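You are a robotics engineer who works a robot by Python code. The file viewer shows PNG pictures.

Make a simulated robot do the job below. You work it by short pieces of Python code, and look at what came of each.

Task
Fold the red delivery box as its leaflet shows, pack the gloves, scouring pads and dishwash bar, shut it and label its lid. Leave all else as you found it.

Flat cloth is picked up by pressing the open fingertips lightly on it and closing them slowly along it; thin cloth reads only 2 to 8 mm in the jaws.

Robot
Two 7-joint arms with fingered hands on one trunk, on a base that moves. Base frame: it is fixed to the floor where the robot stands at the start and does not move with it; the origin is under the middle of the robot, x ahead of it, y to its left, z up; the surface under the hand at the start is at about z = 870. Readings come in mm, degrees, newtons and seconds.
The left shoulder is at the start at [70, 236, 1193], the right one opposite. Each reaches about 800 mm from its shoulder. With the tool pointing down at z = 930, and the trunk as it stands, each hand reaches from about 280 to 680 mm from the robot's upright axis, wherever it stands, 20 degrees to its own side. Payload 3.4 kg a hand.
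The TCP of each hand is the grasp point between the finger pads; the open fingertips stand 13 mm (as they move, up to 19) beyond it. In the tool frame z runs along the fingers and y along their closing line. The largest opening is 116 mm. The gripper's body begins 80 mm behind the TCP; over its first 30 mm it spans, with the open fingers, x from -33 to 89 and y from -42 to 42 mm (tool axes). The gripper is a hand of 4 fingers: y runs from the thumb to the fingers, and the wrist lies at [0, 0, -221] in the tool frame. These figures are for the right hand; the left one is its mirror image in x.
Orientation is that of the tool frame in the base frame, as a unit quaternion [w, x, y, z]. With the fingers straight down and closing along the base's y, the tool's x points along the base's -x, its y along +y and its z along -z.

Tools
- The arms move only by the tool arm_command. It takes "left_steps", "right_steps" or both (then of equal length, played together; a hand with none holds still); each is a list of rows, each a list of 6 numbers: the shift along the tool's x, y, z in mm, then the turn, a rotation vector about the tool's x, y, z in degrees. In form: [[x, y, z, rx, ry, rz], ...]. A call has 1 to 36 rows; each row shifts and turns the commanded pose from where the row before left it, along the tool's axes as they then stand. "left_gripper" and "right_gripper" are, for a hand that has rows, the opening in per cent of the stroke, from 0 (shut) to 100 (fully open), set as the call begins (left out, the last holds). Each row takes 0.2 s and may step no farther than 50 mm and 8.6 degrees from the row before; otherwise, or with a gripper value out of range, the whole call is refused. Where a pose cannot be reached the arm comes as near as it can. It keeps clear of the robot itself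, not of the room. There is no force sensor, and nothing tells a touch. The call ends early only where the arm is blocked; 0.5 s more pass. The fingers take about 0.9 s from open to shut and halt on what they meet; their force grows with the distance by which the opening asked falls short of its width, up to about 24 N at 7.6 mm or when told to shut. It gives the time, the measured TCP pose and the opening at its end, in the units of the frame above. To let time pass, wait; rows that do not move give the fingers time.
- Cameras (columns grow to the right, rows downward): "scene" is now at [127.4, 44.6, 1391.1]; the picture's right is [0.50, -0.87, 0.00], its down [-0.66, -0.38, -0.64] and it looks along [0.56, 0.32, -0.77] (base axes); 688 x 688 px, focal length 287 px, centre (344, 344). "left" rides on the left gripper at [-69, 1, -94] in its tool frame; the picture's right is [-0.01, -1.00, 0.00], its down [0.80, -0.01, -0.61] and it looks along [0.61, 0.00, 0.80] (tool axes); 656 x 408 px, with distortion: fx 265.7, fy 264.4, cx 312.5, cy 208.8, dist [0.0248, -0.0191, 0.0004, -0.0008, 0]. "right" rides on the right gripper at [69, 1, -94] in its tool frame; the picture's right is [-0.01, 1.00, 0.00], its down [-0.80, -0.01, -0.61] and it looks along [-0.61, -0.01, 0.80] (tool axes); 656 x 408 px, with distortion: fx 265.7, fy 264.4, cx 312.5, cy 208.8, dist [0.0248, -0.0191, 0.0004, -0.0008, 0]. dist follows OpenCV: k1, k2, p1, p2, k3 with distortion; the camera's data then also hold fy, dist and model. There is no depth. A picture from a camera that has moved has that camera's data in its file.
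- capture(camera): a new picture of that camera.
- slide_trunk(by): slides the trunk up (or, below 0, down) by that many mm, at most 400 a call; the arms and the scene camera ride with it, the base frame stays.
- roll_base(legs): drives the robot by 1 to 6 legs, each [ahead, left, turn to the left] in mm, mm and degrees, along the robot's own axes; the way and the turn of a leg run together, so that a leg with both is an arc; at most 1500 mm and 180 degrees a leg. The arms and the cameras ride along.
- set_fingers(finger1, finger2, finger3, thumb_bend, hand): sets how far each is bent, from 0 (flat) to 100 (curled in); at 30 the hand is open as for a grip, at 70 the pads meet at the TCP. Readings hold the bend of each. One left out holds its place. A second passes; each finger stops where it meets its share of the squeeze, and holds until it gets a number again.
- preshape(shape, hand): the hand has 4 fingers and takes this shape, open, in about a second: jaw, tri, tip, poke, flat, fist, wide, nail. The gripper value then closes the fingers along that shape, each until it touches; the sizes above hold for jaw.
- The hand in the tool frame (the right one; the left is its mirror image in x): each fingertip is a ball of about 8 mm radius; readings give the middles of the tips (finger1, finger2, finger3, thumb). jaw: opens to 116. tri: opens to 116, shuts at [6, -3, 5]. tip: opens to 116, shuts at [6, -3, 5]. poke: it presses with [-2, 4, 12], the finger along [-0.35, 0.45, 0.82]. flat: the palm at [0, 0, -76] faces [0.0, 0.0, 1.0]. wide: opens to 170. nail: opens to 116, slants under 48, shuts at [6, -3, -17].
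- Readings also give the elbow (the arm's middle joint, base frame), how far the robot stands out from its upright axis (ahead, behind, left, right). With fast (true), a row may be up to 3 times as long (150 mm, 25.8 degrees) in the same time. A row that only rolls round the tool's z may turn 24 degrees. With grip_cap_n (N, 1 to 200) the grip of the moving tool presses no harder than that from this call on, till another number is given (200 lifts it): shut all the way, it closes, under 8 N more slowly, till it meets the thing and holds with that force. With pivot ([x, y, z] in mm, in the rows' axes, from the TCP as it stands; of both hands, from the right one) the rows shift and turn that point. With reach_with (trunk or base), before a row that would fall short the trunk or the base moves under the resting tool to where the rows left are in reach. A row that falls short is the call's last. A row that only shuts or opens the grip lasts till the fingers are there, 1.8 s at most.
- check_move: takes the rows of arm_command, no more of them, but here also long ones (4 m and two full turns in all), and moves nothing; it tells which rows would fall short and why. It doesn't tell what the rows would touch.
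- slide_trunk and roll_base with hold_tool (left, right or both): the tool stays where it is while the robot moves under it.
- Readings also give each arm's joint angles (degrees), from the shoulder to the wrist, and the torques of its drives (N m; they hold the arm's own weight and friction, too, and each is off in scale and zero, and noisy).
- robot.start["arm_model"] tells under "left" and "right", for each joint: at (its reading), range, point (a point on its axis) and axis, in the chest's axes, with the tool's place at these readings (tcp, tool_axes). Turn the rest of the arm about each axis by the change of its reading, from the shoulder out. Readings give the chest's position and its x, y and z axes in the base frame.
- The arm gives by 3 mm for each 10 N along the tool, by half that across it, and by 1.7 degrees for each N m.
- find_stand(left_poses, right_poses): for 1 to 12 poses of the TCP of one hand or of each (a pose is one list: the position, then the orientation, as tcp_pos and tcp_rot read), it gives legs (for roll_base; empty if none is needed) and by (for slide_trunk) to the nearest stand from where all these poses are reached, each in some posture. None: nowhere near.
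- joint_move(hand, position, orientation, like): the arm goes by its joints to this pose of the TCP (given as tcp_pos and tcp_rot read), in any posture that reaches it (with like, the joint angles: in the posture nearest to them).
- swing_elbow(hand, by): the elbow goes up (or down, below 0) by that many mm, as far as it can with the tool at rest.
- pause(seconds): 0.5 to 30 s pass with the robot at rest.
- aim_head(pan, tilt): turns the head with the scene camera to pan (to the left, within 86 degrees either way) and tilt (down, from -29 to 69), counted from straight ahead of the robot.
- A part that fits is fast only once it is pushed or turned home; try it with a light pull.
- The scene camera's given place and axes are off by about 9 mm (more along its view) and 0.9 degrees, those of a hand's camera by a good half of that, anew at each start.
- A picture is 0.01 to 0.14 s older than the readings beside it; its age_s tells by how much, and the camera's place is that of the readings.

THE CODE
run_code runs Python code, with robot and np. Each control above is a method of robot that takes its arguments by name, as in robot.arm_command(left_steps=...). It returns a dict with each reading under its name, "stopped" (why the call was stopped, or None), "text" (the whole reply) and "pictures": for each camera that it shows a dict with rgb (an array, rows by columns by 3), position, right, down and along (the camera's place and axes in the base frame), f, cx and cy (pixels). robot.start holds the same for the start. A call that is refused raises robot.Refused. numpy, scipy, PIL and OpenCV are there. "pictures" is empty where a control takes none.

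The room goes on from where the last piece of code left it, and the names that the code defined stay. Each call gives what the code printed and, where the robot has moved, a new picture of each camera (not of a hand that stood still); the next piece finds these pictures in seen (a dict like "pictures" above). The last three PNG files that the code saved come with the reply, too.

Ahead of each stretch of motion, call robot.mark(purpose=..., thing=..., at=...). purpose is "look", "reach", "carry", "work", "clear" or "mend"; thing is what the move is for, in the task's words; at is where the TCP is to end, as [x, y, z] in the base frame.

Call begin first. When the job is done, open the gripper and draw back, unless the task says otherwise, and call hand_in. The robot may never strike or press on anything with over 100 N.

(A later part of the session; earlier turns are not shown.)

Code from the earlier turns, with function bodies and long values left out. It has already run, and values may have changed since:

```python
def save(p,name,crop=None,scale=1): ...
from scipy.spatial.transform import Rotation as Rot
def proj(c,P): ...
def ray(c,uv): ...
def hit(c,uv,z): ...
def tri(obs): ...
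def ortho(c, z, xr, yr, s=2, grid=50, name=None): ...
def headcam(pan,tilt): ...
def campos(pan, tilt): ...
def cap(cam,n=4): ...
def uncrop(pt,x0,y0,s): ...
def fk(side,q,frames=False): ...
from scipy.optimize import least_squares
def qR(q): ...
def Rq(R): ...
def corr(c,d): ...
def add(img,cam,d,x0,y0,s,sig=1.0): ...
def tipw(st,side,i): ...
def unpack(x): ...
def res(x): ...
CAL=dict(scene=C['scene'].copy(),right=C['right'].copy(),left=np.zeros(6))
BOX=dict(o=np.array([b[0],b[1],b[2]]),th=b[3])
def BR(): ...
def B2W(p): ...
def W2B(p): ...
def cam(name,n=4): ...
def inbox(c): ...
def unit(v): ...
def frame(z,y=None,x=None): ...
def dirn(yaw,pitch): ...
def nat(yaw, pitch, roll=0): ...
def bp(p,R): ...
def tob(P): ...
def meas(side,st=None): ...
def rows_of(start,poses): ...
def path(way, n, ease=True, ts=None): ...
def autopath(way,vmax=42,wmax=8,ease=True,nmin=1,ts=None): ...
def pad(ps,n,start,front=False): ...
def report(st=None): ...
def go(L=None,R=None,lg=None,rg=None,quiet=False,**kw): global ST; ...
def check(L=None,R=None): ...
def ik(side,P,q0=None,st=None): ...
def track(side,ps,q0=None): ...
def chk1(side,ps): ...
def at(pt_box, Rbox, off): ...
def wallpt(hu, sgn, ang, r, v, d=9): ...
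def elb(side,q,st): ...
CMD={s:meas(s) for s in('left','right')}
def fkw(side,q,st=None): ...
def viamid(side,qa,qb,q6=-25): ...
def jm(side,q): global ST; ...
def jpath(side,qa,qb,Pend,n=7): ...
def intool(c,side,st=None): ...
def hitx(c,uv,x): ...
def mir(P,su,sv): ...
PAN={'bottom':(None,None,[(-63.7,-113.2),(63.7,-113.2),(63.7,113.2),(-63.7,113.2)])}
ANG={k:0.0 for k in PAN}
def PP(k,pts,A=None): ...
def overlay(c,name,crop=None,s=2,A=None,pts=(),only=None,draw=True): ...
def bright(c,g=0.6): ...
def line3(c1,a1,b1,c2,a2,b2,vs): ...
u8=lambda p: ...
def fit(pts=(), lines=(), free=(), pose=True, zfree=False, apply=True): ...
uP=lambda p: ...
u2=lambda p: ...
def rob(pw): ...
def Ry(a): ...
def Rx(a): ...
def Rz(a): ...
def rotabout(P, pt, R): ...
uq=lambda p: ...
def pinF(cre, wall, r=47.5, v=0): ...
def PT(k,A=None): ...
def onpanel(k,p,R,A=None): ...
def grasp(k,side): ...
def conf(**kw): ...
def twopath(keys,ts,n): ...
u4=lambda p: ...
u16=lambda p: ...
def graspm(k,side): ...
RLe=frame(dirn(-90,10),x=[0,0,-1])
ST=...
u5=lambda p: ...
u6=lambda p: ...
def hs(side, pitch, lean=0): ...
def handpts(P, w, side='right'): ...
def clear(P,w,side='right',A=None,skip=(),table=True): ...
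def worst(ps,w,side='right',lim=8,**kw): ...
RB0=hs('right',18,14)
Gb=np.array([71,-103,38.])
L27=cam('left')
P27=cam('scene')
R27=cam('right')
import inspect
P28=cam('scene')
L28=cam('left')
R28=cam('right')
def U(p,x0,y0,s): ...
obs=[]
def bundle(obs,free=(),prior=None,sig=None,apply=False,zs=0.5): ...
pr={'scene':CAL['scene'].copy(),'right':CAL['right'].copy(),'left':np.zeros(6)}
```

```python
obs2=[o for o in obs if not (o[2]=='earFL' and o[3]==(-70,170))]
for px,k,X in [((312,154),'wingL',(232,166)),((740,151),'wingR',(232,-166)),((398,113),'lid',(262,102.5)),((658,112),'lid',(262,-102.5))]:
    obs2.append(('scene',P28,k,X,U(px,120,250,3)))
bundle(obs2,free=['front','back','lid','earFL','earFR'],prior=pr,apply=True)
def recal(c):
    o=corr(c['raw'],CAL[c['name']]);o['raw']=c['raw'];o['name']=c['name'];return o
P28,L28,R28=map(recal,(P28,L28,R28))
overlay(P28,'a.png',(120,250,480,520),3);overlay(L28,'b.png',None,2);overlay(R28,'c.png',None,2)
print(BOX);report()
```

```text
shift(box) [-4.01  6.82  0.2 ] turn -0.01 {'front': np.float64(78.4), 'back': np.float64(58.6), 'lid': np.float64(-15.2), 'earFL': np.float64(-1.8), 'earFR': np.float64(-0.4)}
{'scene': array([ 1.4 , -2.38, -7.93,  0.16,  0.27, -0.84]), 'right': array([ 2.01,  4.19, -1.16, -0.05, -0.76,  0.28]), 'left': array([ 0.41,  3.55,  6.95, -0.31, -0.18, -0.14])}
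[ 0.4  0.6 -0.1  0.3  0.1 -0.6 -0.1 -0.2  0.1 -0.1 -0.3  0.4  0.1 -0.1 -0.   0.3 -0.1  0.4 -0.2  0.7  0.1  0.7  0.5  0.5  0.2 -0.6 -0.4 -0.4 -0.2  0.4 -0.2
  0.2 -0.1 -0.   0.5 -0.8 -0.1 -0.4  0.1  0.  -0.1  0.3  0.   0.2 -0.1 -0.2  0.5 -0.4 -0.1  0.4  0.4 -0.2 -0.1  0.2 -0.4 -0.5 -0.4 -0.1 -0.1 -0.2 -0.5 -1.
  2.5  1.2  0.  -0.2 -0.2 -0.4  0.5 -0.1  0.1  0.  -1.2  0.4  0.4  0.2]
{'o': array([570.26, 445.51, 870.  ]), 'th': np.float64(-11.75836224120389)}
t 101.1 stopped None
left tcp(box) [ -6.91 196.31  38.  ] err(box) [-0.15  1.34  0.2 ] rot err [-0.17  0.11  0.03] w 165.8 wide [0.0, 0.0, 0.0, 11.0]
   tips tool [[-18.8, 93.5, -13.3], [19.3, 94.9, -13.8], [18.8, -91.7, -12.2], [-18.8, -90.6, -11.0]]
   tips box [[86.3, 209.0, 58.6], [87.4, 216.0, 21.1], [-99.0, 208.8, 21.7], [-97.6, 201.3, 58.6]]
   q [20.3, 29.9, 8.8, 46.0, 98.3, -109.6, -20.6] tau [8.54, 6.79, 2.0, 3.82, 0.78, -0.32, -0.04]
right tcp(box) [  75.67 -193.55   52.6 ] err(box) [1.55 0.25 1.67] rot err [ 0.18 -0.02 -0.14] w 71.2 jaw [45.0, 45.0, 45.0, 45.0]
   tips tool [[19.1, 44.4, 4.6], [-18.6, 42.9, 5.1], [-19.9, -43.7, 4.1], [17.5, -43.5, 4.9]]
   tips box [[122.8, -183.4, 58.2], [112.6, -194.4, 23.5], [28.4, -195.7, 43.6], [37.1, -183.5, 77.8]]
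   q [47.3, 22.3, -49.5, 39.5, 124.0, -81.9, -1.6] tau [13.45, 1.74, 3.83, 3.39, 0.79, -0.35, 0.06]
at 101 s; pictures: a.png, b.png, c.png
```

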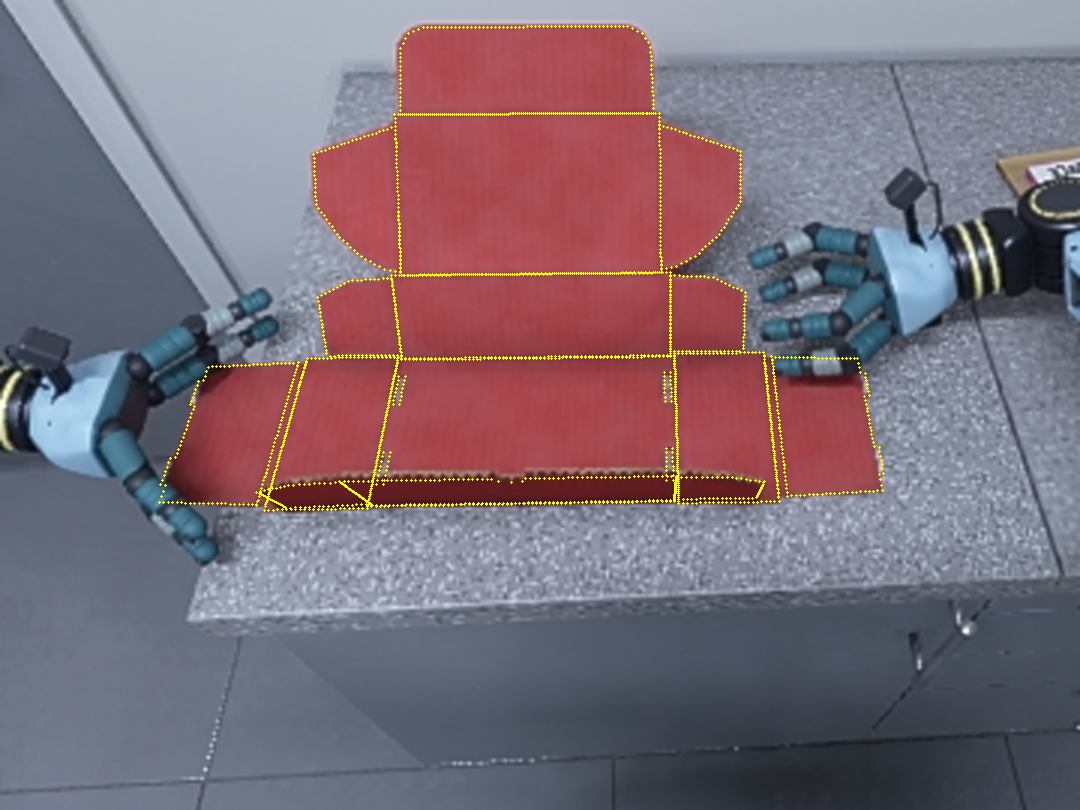

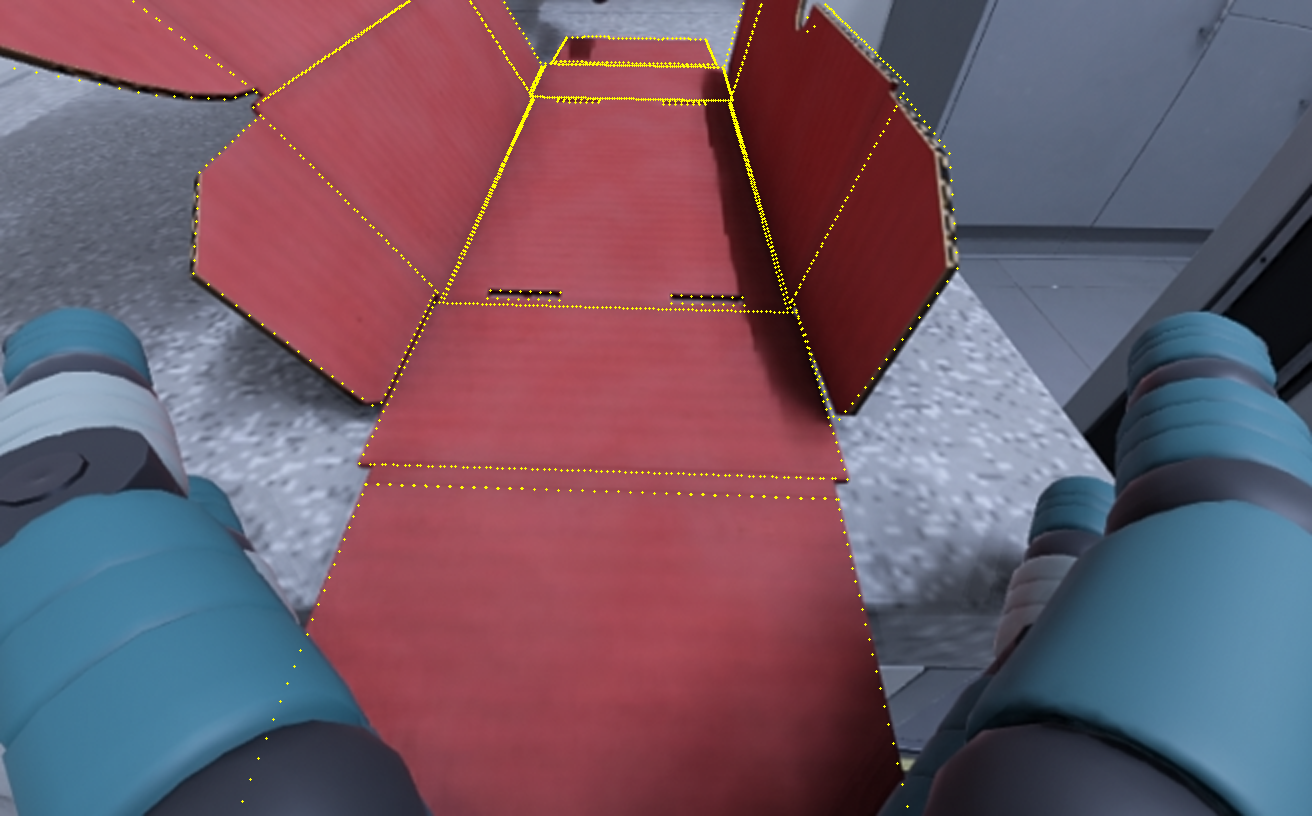

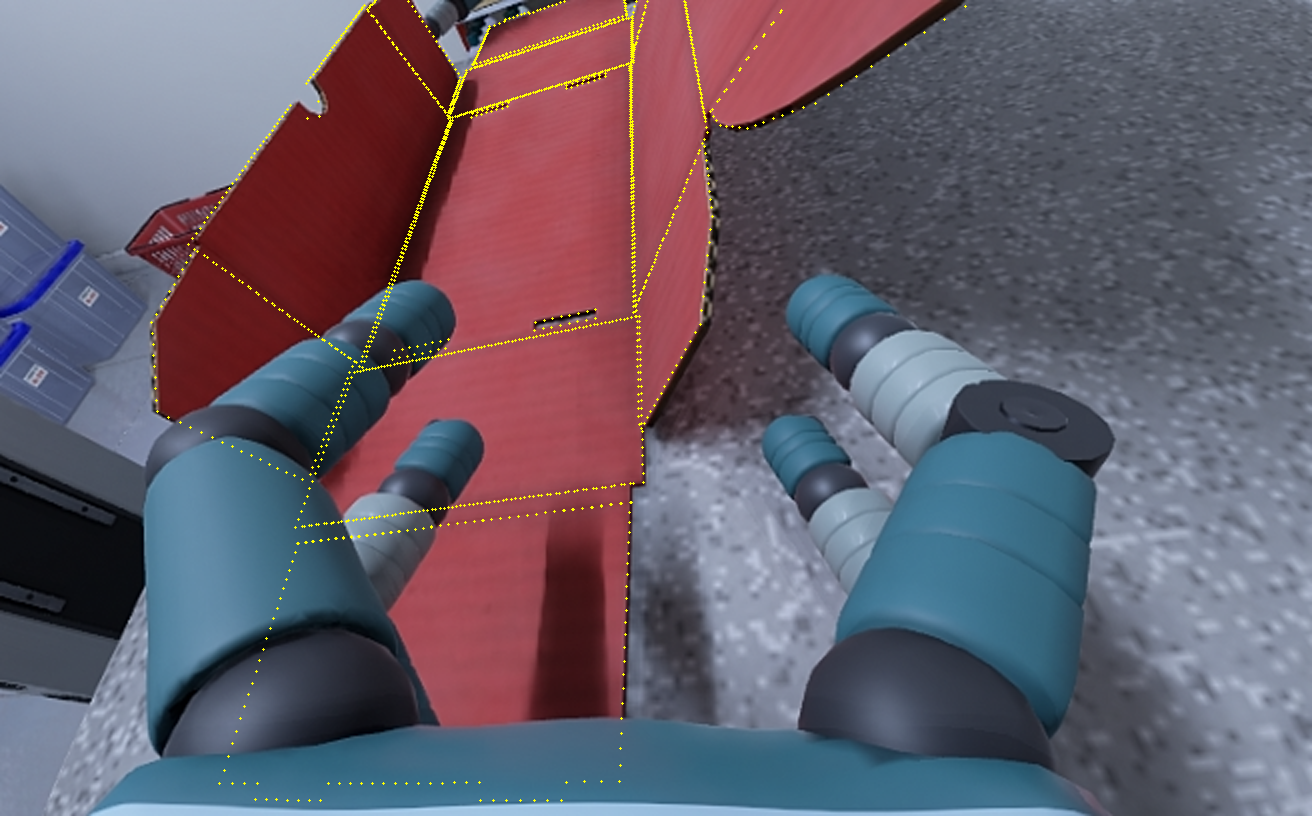

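```python
print(Gb,RB0.round(2))
Gb=np.array([73.,-103,39])
ps=autopath([CMD['right'],bp([77,-140,44],RB0),bp(Gb,RB0)],vmax=30)
worst(ps,71,'right',lim=10)
print(chk1('right',ps))
for lean in(14,0,-8,-14):
    P=rotabout((Gb,RB0),np.array([63.7,0,-1.]),Ry(lean-14))
    A=dict(ANG,back=min(88,90-lean-5))
    o=clear(bp(*P),2,'right',A=A);print(lean,P[0].round(1),{k:round(v) for k,v in o.items() if v<15},[ (P[0]+P[1]@np.array([x,0,5])).round(1) for x in(19,-19)])
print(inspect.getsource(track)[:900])
```

```text
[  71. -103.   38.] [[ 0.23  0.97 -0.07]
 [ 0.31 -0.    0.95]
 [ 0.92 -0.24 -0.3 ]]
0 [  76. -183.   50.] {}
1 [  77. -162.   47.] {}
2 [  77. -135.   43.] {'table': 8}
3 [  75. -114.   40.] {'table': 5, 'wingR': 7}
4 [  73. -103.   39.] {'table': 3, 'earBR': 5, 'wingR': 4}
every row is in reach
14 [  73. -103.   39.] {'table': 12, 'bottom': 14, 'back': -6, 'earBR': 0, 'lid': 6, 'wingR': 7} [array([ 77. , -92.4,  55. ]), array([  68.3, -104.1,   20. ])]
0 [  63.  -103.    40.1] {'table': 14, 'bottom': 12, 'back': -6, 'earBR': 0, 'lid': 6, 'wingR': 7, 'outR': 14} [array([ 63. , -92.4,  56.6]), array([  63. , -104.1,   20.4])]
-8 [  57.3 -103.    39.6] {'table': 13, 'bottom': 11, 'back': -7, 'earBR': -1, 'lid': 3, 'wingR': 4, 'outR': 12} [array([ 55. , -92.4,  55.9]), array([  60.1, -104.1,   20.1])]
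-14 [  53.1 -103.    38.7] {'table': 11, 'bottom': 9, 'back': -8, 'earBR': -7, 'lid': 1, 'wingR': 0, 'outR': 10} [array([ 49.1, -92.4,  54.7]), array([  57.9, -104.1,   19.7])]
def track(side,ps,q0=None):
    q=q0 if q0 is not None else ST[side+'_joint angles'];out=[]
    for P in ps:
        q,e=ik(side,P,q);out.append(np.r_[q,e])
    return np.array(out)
at 101 s; pictures: scene
```

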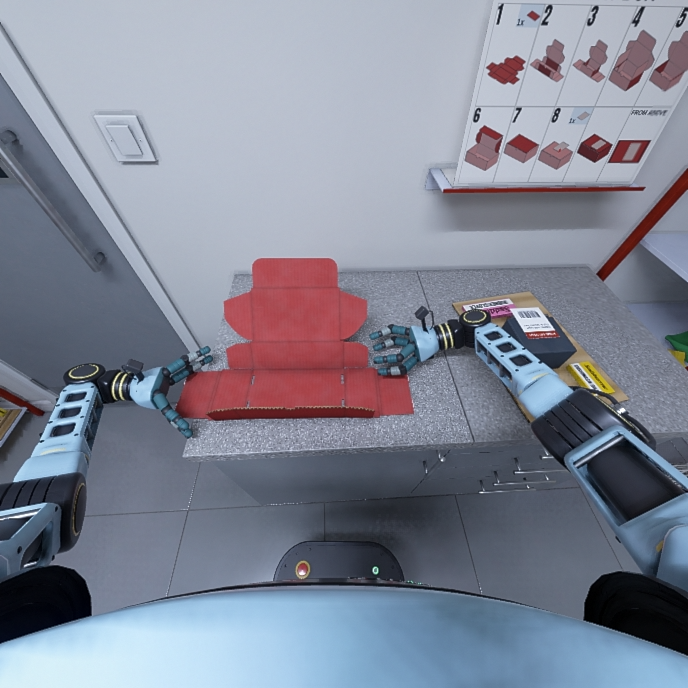

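```python
Gb=np.array([74.,-106,39])
robot.mark(purpose='reach',thing='back wall of the red delivery box',at=B2W(Gb).tolist())
ps=autopath([CMD['right'],bp([77,-140,44],RB0),bp(Gb,RB0)],vmax=32)
go(R=ps,quiet=True)
go(R=[CMD['right']],rg=0,quiet=True)
print(ST['right_width'],ST['right_fingertips'])
HB=np.array([63.7,0,-1.])
Pn=rotabout((Gb,RB0),HB,Ry(-16))
robot.mark(purpose='work',thing='back wall of the red delivery box',at=B2W(Pn[0]).tolist())
go(R=[bp(*rotabout((Gb,RB0),HB,Ry(-a))) for a in(3,8,13,16)])
P29=cam('scene');L29=cam('left');R29=cam('right')
ANG.update(back=85,lid=-10)
overlay(P29,'a.png',(120,250,480,520),3);overlay(L29,'b.png',None,2);overlay(R29,'c.png',None,2)
```

```text
0.3 [[18.7, 11.0, 3.9], [-19.4, 2.9, 4.0], [-19.3, -10.4, 4.7], [18.9, -2.4, 2.4]]
t 106.9 stopped None
left tcp(box) [ -7.53 195.87  37.8 ] err(box) [-0.77  0.9   0.  ] rot err [-0.11  0.07 -0.02] w 165.8 wide [0.0, 0.0, 0.0, 11.0]
   tips tool [[-18.8, 93.5, -13.3], [19.3, 94.9, -13.8], [18.8, -91.7, -12.2], [-18.8, -90.6, -11.0]]
   tips box [[85.7, 208.4, 58.5], [86.8, 215.5, 21.0], [-99.6, 208.5, 21.5], [-98.3, 200.9, 58.3]]
   q [20.6, 29.9, 8.7, 45.7, 98.2, -109.6, -20.6] tau [8.26, 6.51, 2.06, 3.81, 0.75, -0.26, -0.02]
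right tcp(box) [  63.76 -104.4    43.2 ] err(box) [1.18 1.6  2.91] rot err [-0.34  0.35  0.15] w 0.8 jaw [68.0, 73.0, 69.0, 72.0]
   tips tool [[18.7, 11.0, 3.9], [-18.5, 3.1, 2.2], [-19.3, -10.4, 4.7], [18.9, -1.6, 3.2]]
   tips box [[74.3, -94.8, 60.0], [67.4, -108.1, 25.0], [53.9, -106.0, 23.1], [61.6, -95.4, 60.1]]
   q [40.9, 20.7, -51.8, 55.7, 120.5, -63.8, -8.5] tau [7.85, 3.23, 2.47, 0.41, -1.12, 0.08, -0.14]
at 107 s; pictures: scene, right, a.png, b.png, c.png
```

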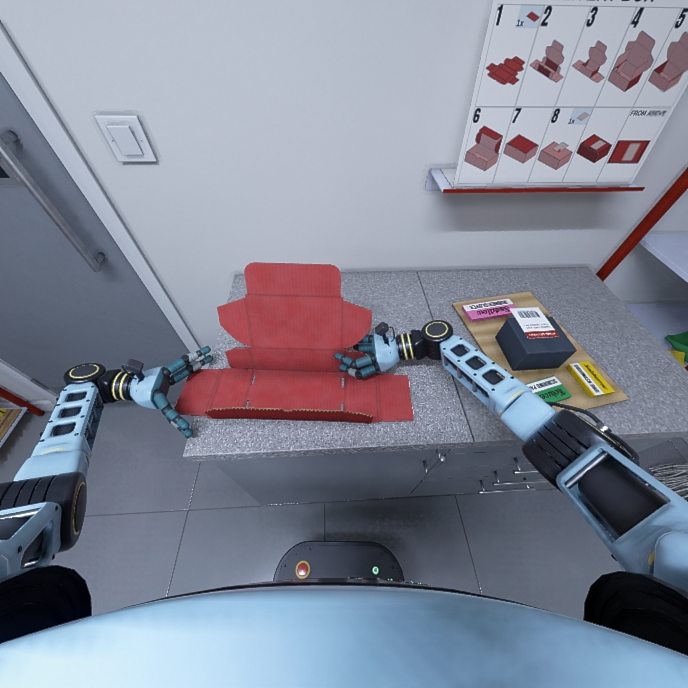

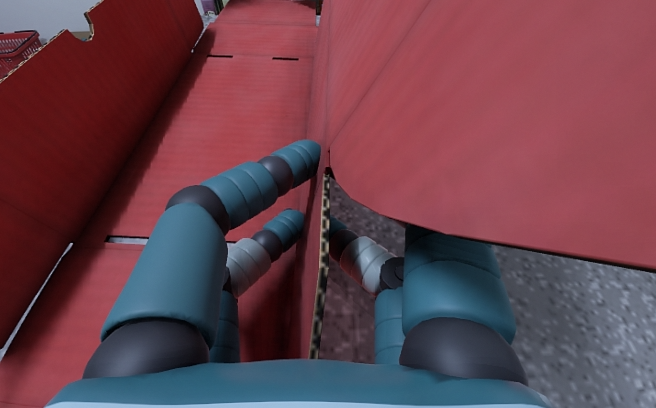

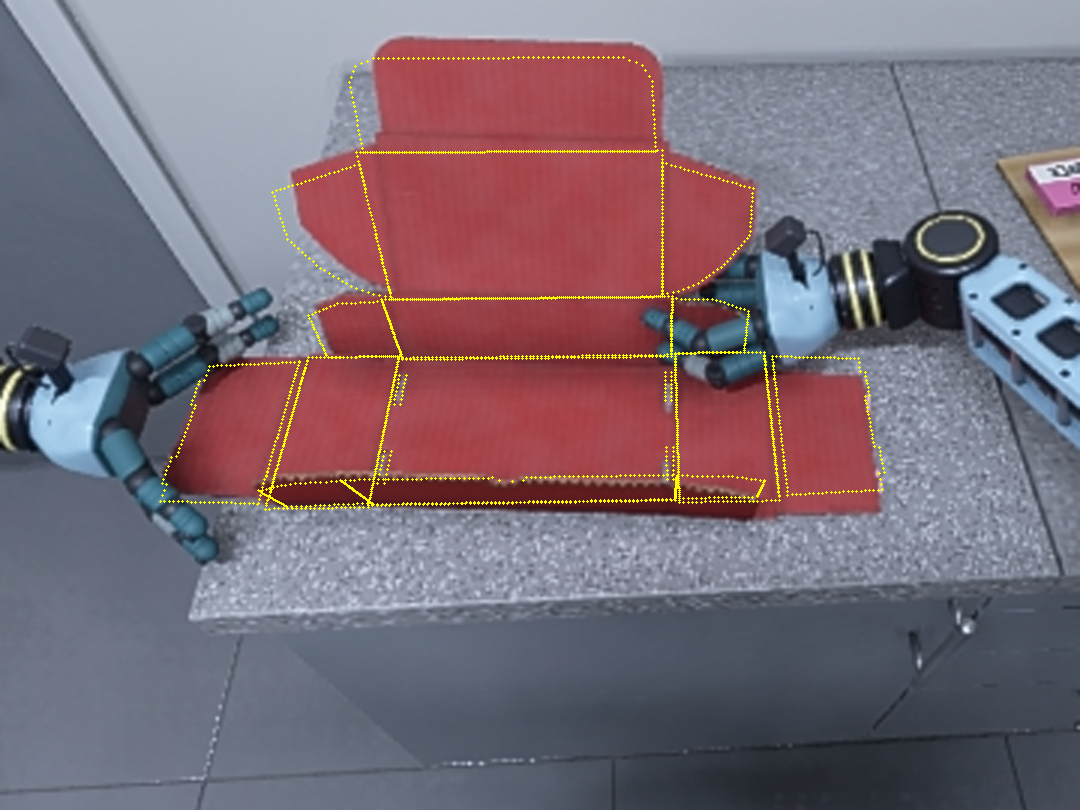

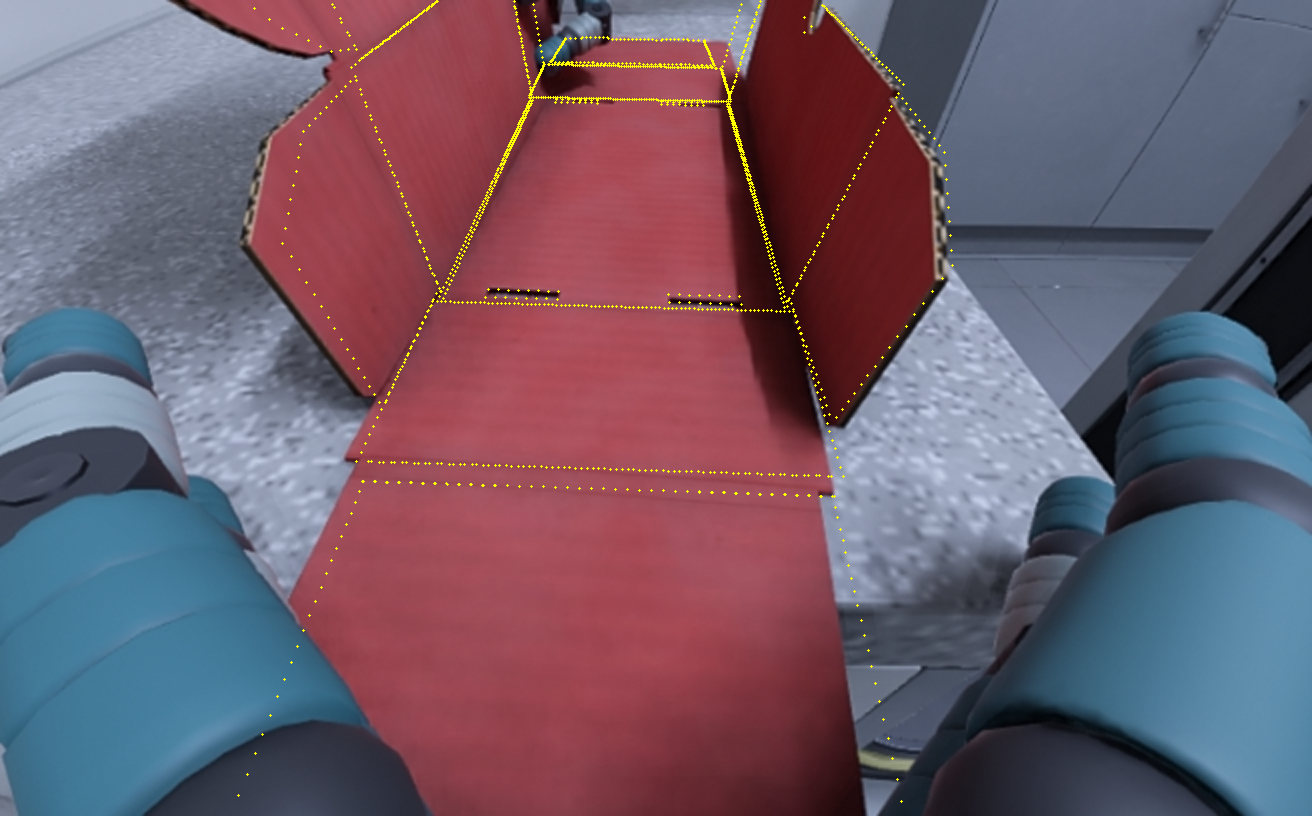

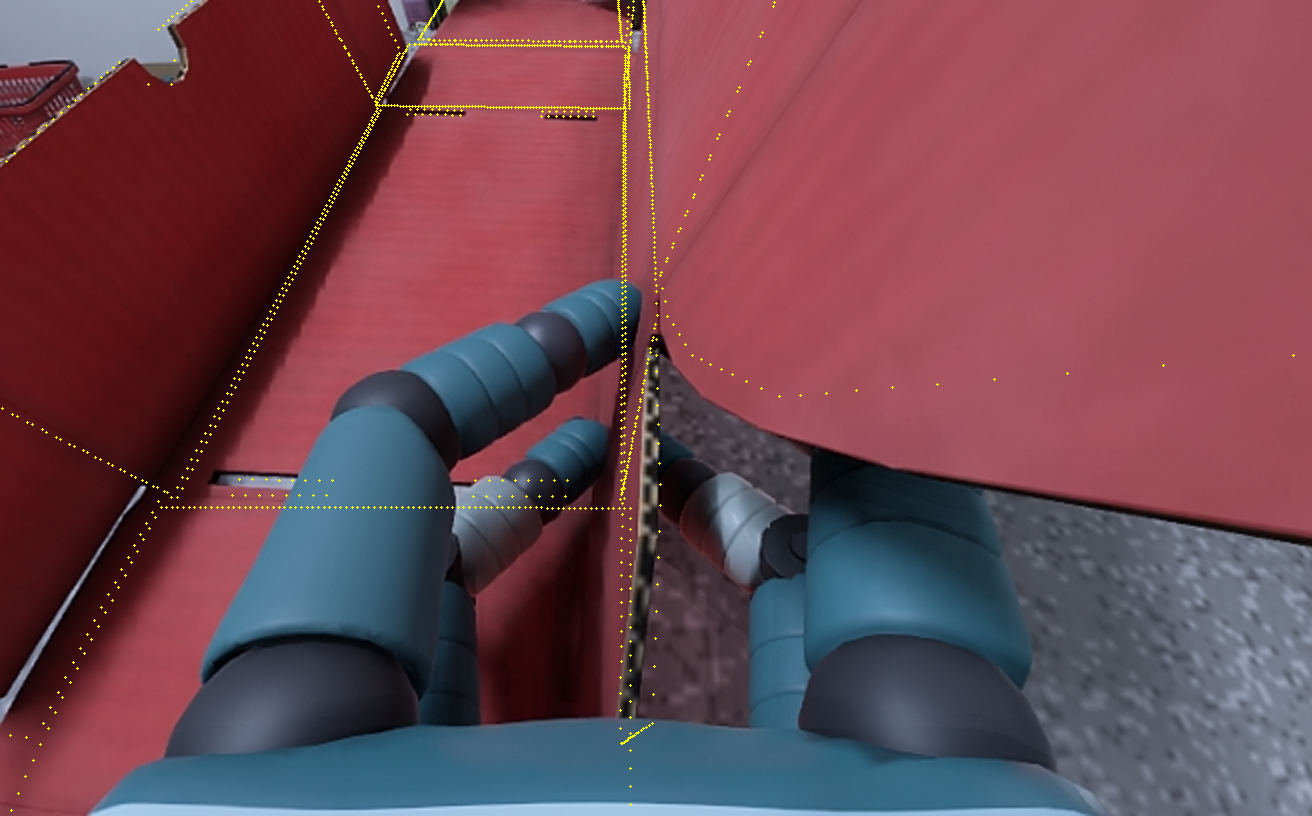

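```python
u_=lambda p:uncrop(p,0,0,2)
pts=[(L29,'outL',(65.3,187),u_((345,459))),(L29,'outL',(-65.3,187),u_((833,494))),(L29,'bottom',(47,107),u_((487,292))),(L29,'bottom',(20.6,107),u_((558,295))),(L29,'bottom',(-20.6,107),u_((669,301))),(L29,'bottom',(-47,107),u_((741,304))),
(L29,'earBL',(119.5,170),u_((245,243))),(L29,'earFL',(-119.5,170),u_((942,281))),
(R29,'bottom',(-47,107),u_((405,112))),(R29,'bottom',(-20.6,107),u_((464,114))),(R29,'bottom',(20.6,107),u_((541,117))),(R29,'bottom',(47,107),u_((597,118))),(R29,'bottom',(-47,-107),u_((214,478))),
(P29,'inR',(-58,-264.4),uncrop((881,512),120,250,3)),(P29,'wingL',(232,166),uncrop((291,171),120,250,3))]
fit(pts=pts,free=['front','back','lid'])
overlay(P29,'a.png',(120,250,480,520),3);overlay(L29,'b.png',None,2);overlay(R29,'c.png',None,2);report()
```

```text
shift(box) [-3.98  1.66 -0.  ] turn -2.25 {'front': np.float64(79.3), 'back': np.float64(78.1), 'lid': np.float64(-13.9)}
 res [ 0.2 -0.8  0.3 -2.8 -0.5  0.1 -0.7  0.4 -0.5  0.3 -0.2  0.6 -0.1 -0.6  0.2 -2.7  2.8 -1.8 -1.1 -2.   0.4 -2.3 -1.9 -2.  -0.8 -1.2 -0.4 -1.4 -0.1 -0.2]
{'o': array([566.7 , 447.94, 870.  ]), 'th': np.float64(-14.004902671139934)}
t 106.9 stopped None
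left tcp(box) [-11.16 193.92  37.8 ] err(box) [-0.81  0.87  0.  ] rot err [-0.11  0.06 -0.02] w 165.8 wide [0.0, 0.0, 0.0, 11.0]
   tips tool [[-18.8, 93.5, -13.3], [19.3, 94.9, -13.8], [18.8, -91.7, -12.2], [-18.8, -90.6, -11.0]]
   tips box [[81.5, 210.1, 58.5], [82.4, 217.2, 21.0], [-103.7, 202.9, 21.5], [-102.0, 195.4, 58.3]]
   q [20.6, 29.9, 8.7, 45.7, 98.2, -109.6, -20.6] tau [8.26, 6.51, 2.06, 3.81, 0.75, -0.26, -0.02]
right tcp(box) [  71.84 -103.32   43.2 ] err(box) [1.12 1.64 2.91] rot err [-0.36  0.34  0.15] w 0.8 jaw [68.0, 73.0, 69.0, 72.0]
   tips tool [[18.7, 11.0, 3.9], [-18.5, 3.1, 2.2], [-19.3, -10.4, 4.7], [18.9, -1.6, 3.2]]
   tips box [[82.0, -93.3, 60.0], [75.6, -106.9, 25.0], [62.1, -105.3, 23.1], [69.4, -94.4, 60.1]]
   q [40.9, 20.7, -51.8, 55.7, 120.5, -63.8, -8.5] tau [7.85, 3.23, 2.47, 0.41, -1.12, 0.08, -0.14]
at 107 s; pictures: a.png, b.png, c.png
```

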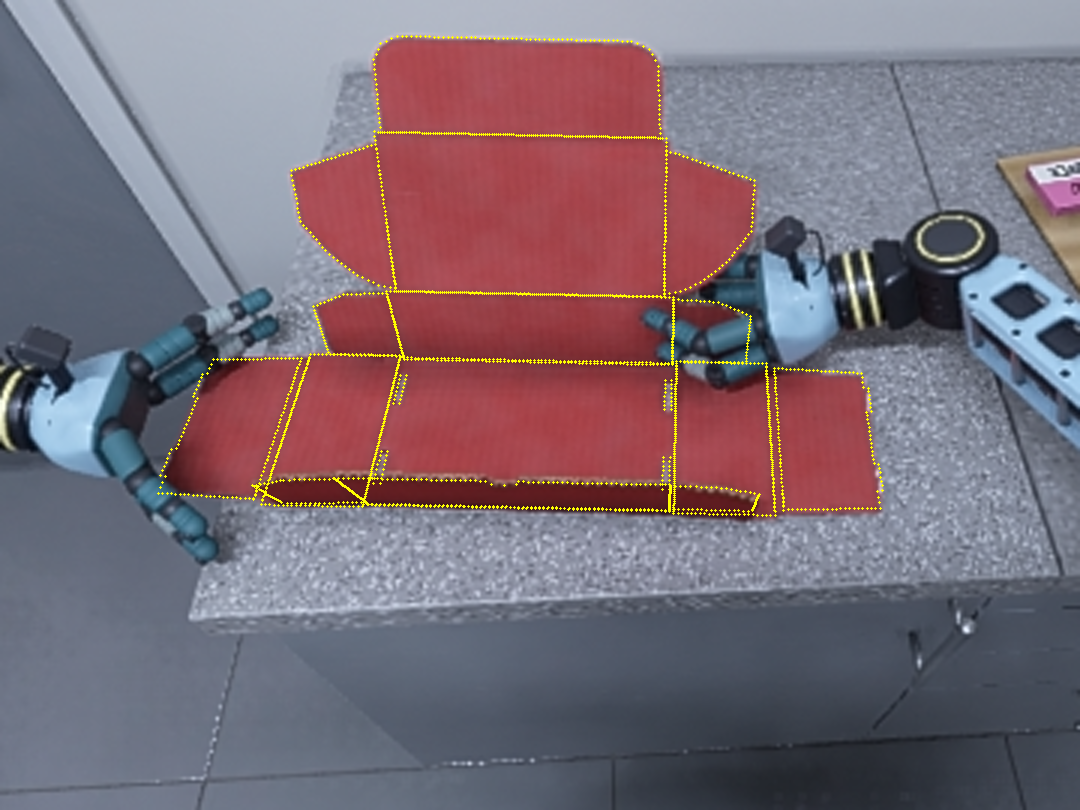

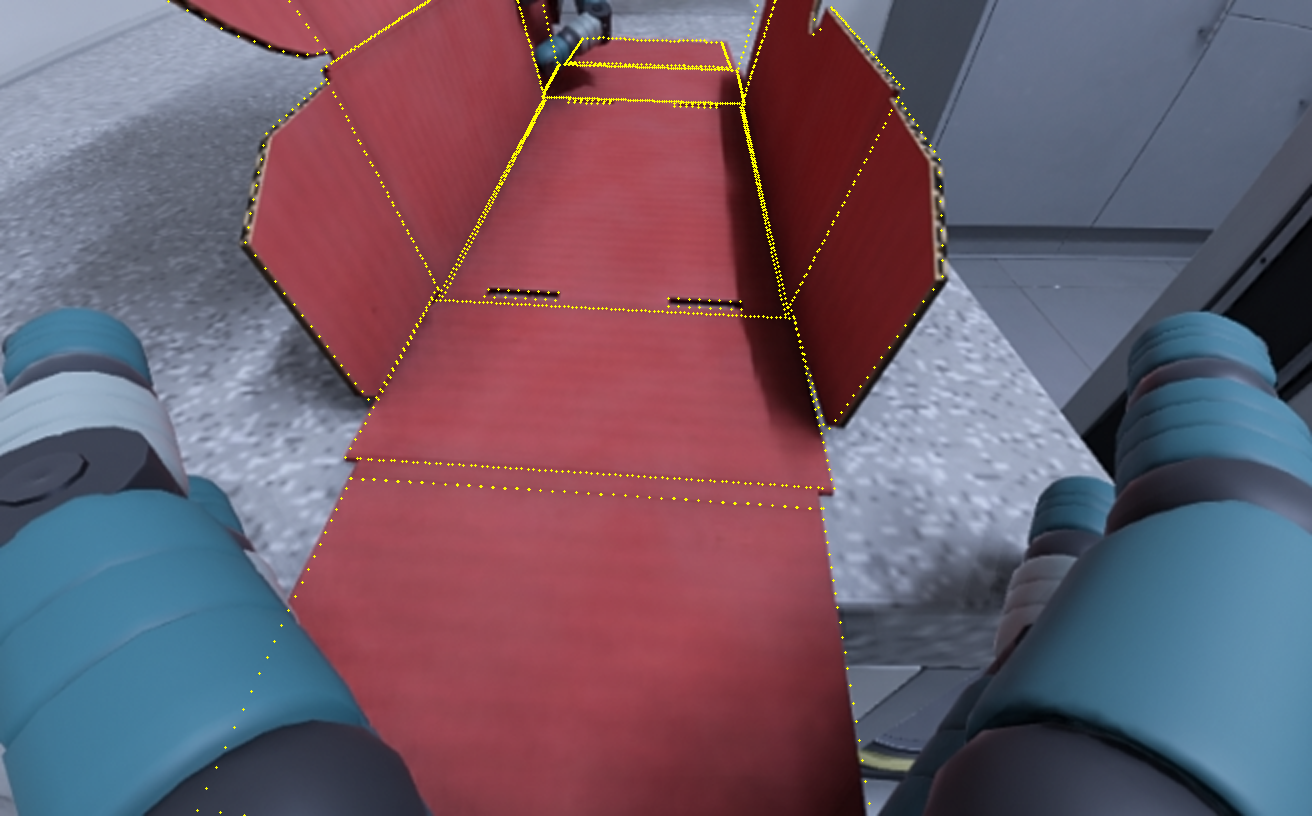

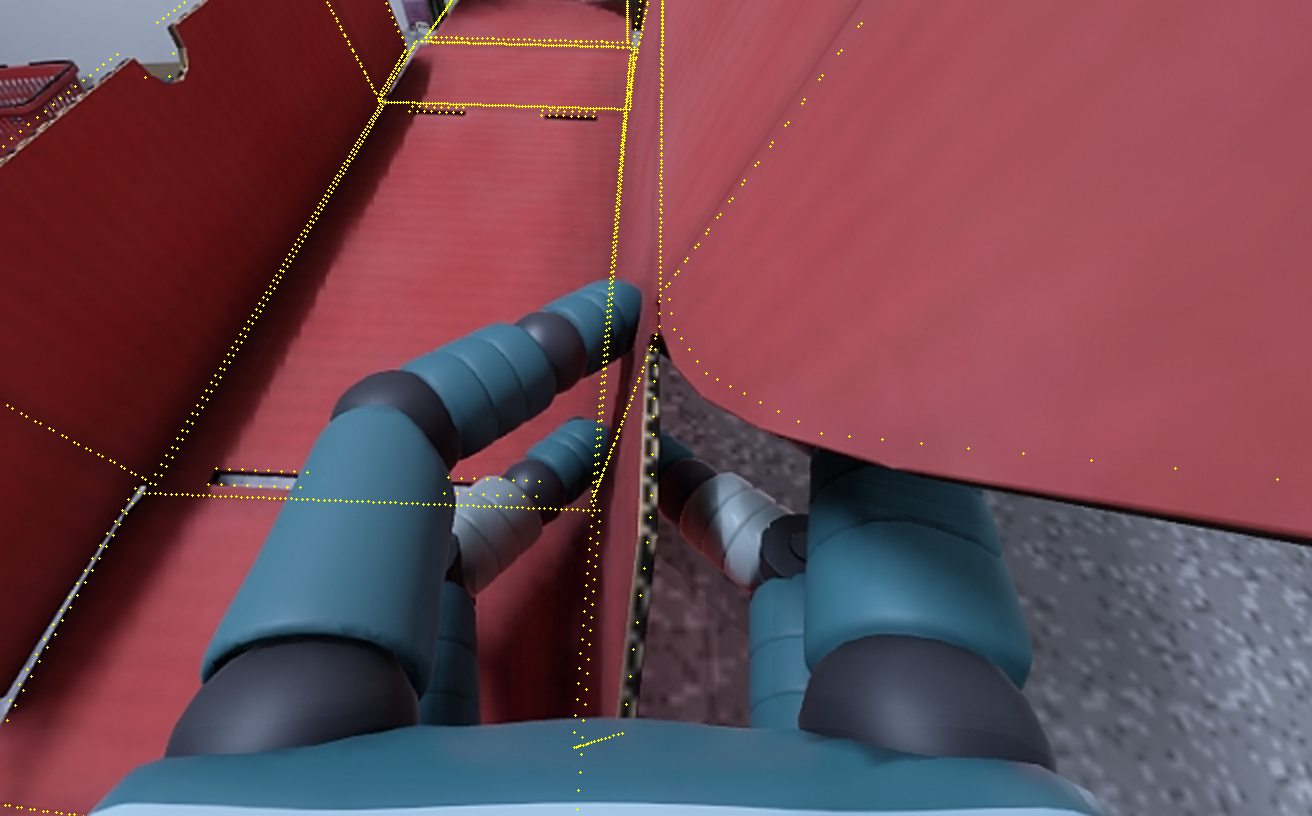

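```python
PR=tob(CMD['right'])
Rr=[bp(*rotabout(PR,HB,Ry(-a))) for a in(3,7,10.5)]
Ls=autopath([CMD['left'],bp([-3,175,38],RLe),bp([-2.5,155,38],RLe)],vmax=16)
robot.mark(purpose='reach',thing='left ears of the red delivery box',at=Ls[-1][0].tolist())
print(len(Ls))
go(L=Ls,R=Rr)
P30=cam('scene');L30=cam('left');R30=cam('right')
ANG.update(back=87)
overlay(P30,'a.png',(120,250,480,520),3);overlay(L30,'b.png',None,2);overlay(R30,'c.png',None,2)
```

```text
4
t 109.0 stopped None
left tcp(box) [ -1.97 155.82  38.6 ] err(box) [0.53 0.82 0.6 ] rot err [-0.26  0.19  0.25] w 165.8 wide [0.0, 0.0, 0.0, 11.0]
   tips tool [[-18.8, 93.5, -13.3], [19.3, 94.9, -13.8], [18.8, -91.7, -12.2], [-18.8, -90.6, -11.0]]
   tips box [[91.6, 166.2, 59.1], [92.8, 173.1, 21.6], [-93.8, 170.6, 22.4], [-92.5, 163.1, 59.3]]
   q [22.3, 26.4, 6.0, 47.4, 96.5, -108.9, -19.2] tau [8.88, 5.29, 1.79, 4.0, 0.72, -0.26, -0.02]
right tcp(box) [  65.   -103.17   44.4 ] err(box) [1.92 1.79 3.52] rot err [-0.25  0.3   0.09] w 0.8 jaw [68.0, 73.0, 69.0, 71.0]
   tips tool [[18.7, 11.0, 3.9], [-18.5, 3.1, 2.2], [-19.3, -10.4, 4.7], [19.5, -1.7, 3.3]]
   tips box [[71.9, -93.2, 62.8], [72.0, -106.7, 27.2], [59.1, -105.1, 22.9], [59.3, -94.0, 61.1]]
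   q [36.2, 23.9, -49.9, 64.5, 118.2, -58.2, -15.5] tau [8.59, 4.31, 3.25, 1.28, -0.71, 0.22, -0.07]
at 109 s; pictures: scene, right, left, a.png, b.png, c.png
```

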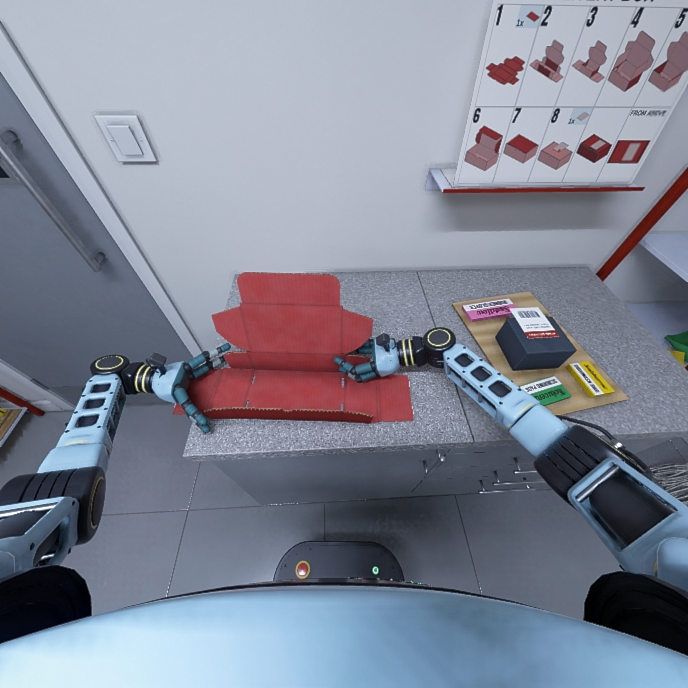

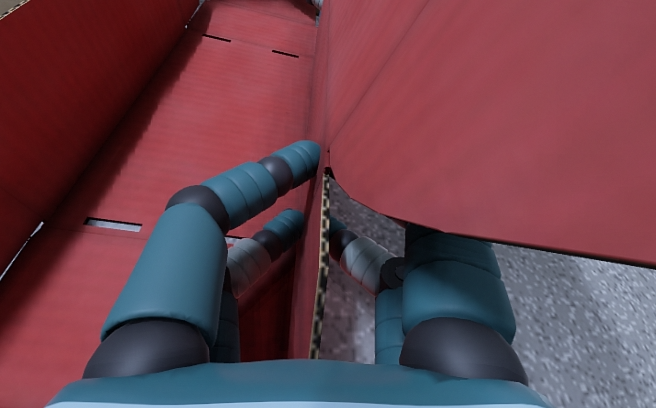

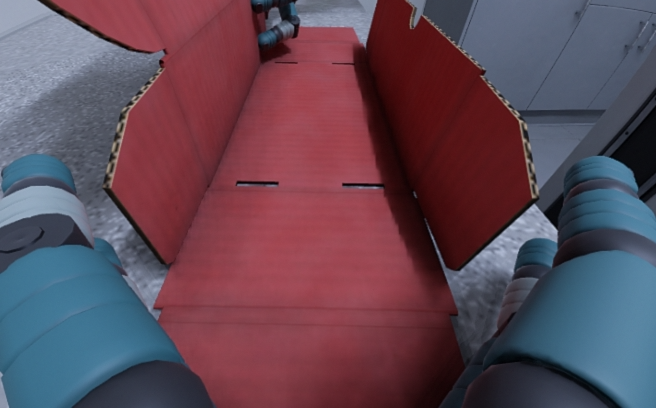

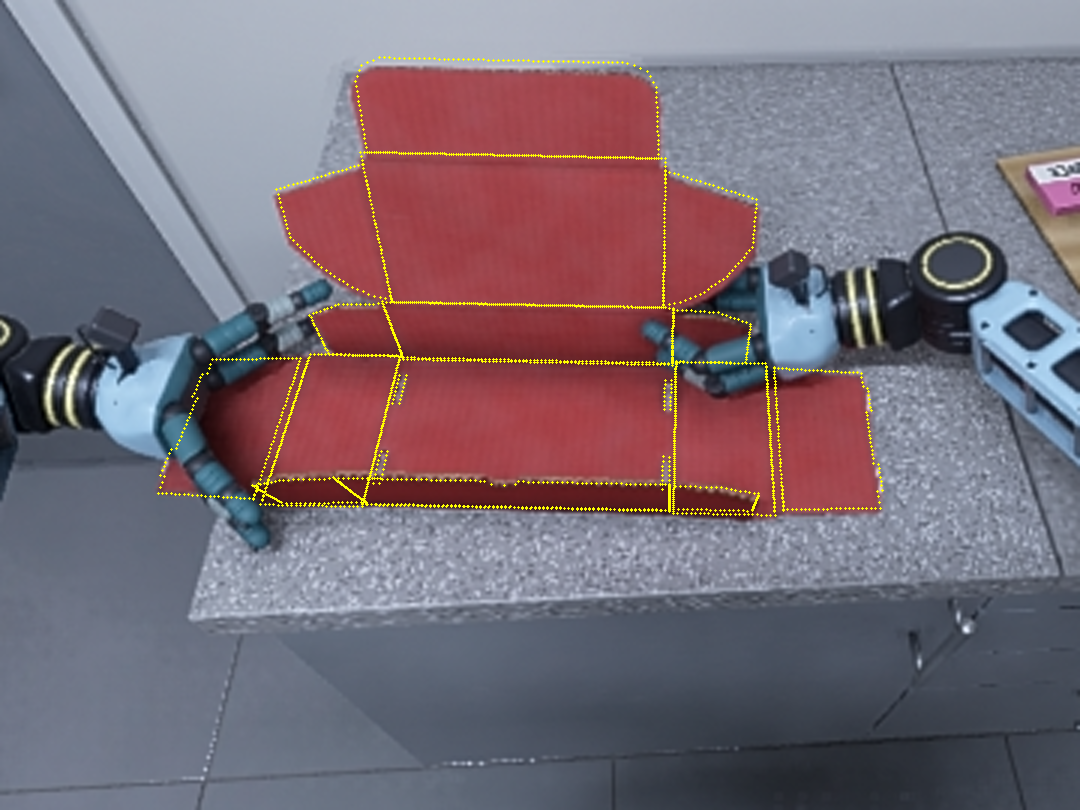

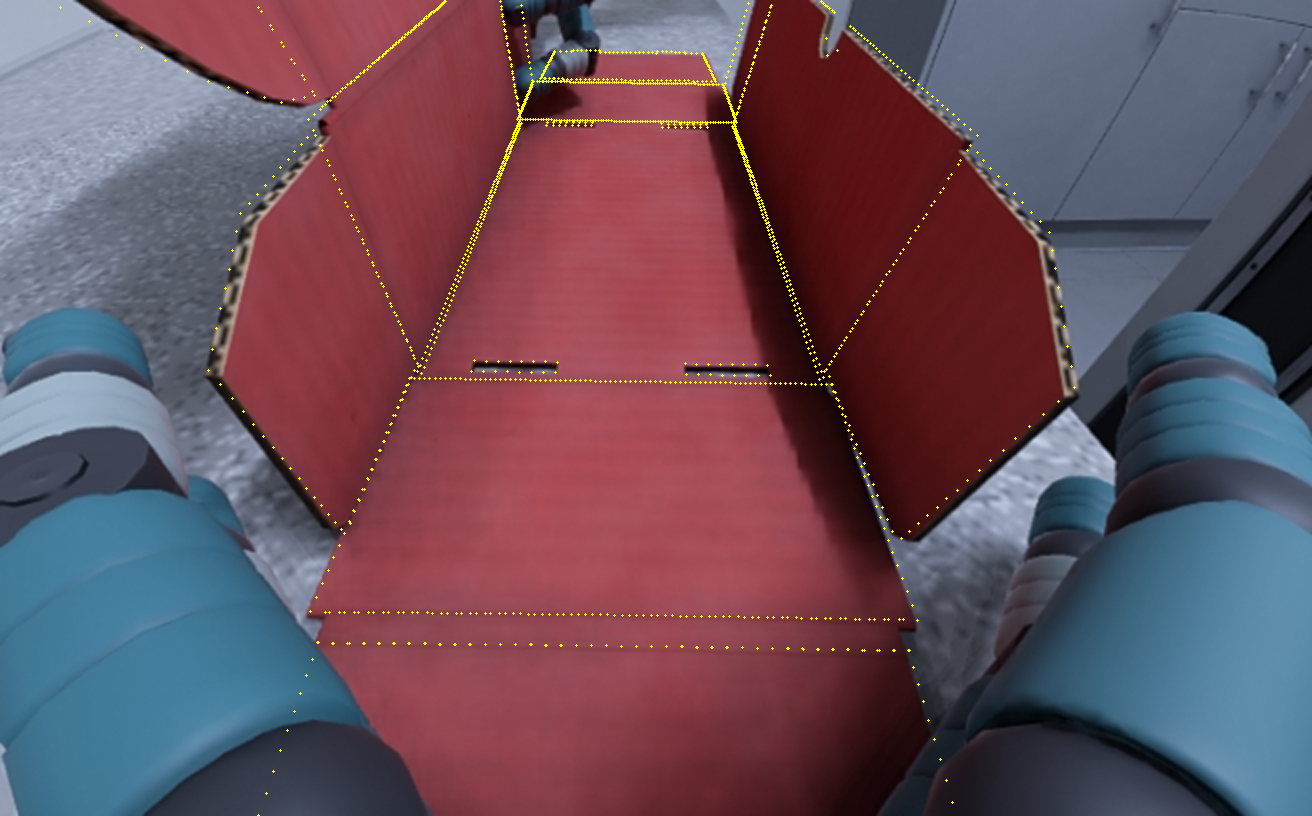

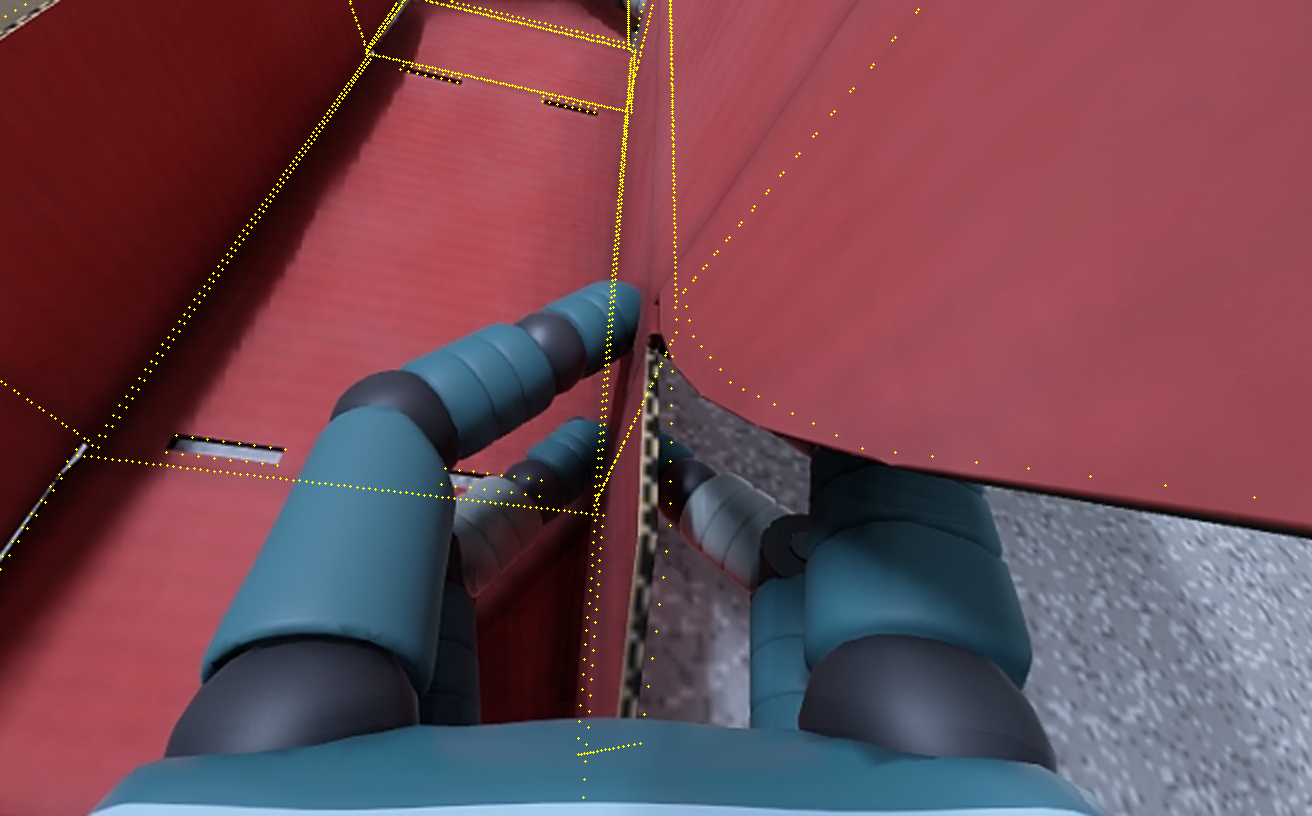

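```python
ANG.update(back=89)
robot.mark(purpose='work',thing='left ears of the red delivery box',at=B2W([-1,112,38]).tolist())
Ls=[bp([u,v,38],RLe) for u,v in[(-2.5,154),(-2,151),(-1.5,145),(-1,135),(-1,124),(-1,116)]]
go(L=Ls,lg=30)
P31=cam('scene');L31=cam('left');R31=cam('right')
ANG.update(earFL=100,earBL=100,front=85)
overlay(P31,'a.png',(120,250,480,520),3);overlay(L31,'b.png',None,2)
```

```text
t 111.4 stopped None
left tcp(box) [ -1.38 116.7   37.5 ] err(box) [-0.38  0.7  -0.5 ] rot err [-0.08  0.18 -0.04] w 50.8 wide [52.0, 53.0, 53.0, 52.0]
   tips tool [[-18.6, 33.7, 4.4], [19.0, 33.4, 3.4], [19.0, -33.1, 4.8], [-19.0, -33.3, 4.7]]
   tips box [[32.4, 109.1, 55.0], [32.0, 116.6, 18.1], [-34.5, 115.3, 18.1], [-34.6, 108.8, 55.5]]
   q [18.6, 22.8, 5.7, 55.4, 96.0, -105.2, -15.2] tau [8.08, 5.24, 2.11, 4.52, 0.9, -0.28, 0.02]
right tcp(box) [  63.64 -105.99   44.3 ] err(box) [ 0.56 -1.02  3.42] rot err [-0.3   0.12  0.17] w 0.9 jaw [68.0, 72.0, 70.0, 71.0]
   tips tool [[18.7, 11.0, 3.9], [-20.0, 3.3, 2.9], [-18.8, -9.5, 3.0], [19.5, -1.7, 3.3]]
   tips box [[70.4, -96.0, 62.7], [71.3, -109.3, 25.6], [58.5, -109.4, 23.9], [57.8, -96.9, 60.9]]
   q [36.2, 24.1, -49.8, 64.5, 118.2, -58.5, -15.7] tau [8.51, 2.13, 2.64, 2.43, -0.27, -0.07, 0.03]
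at 111 s; pictures: scene, left, a.png, b.png
```

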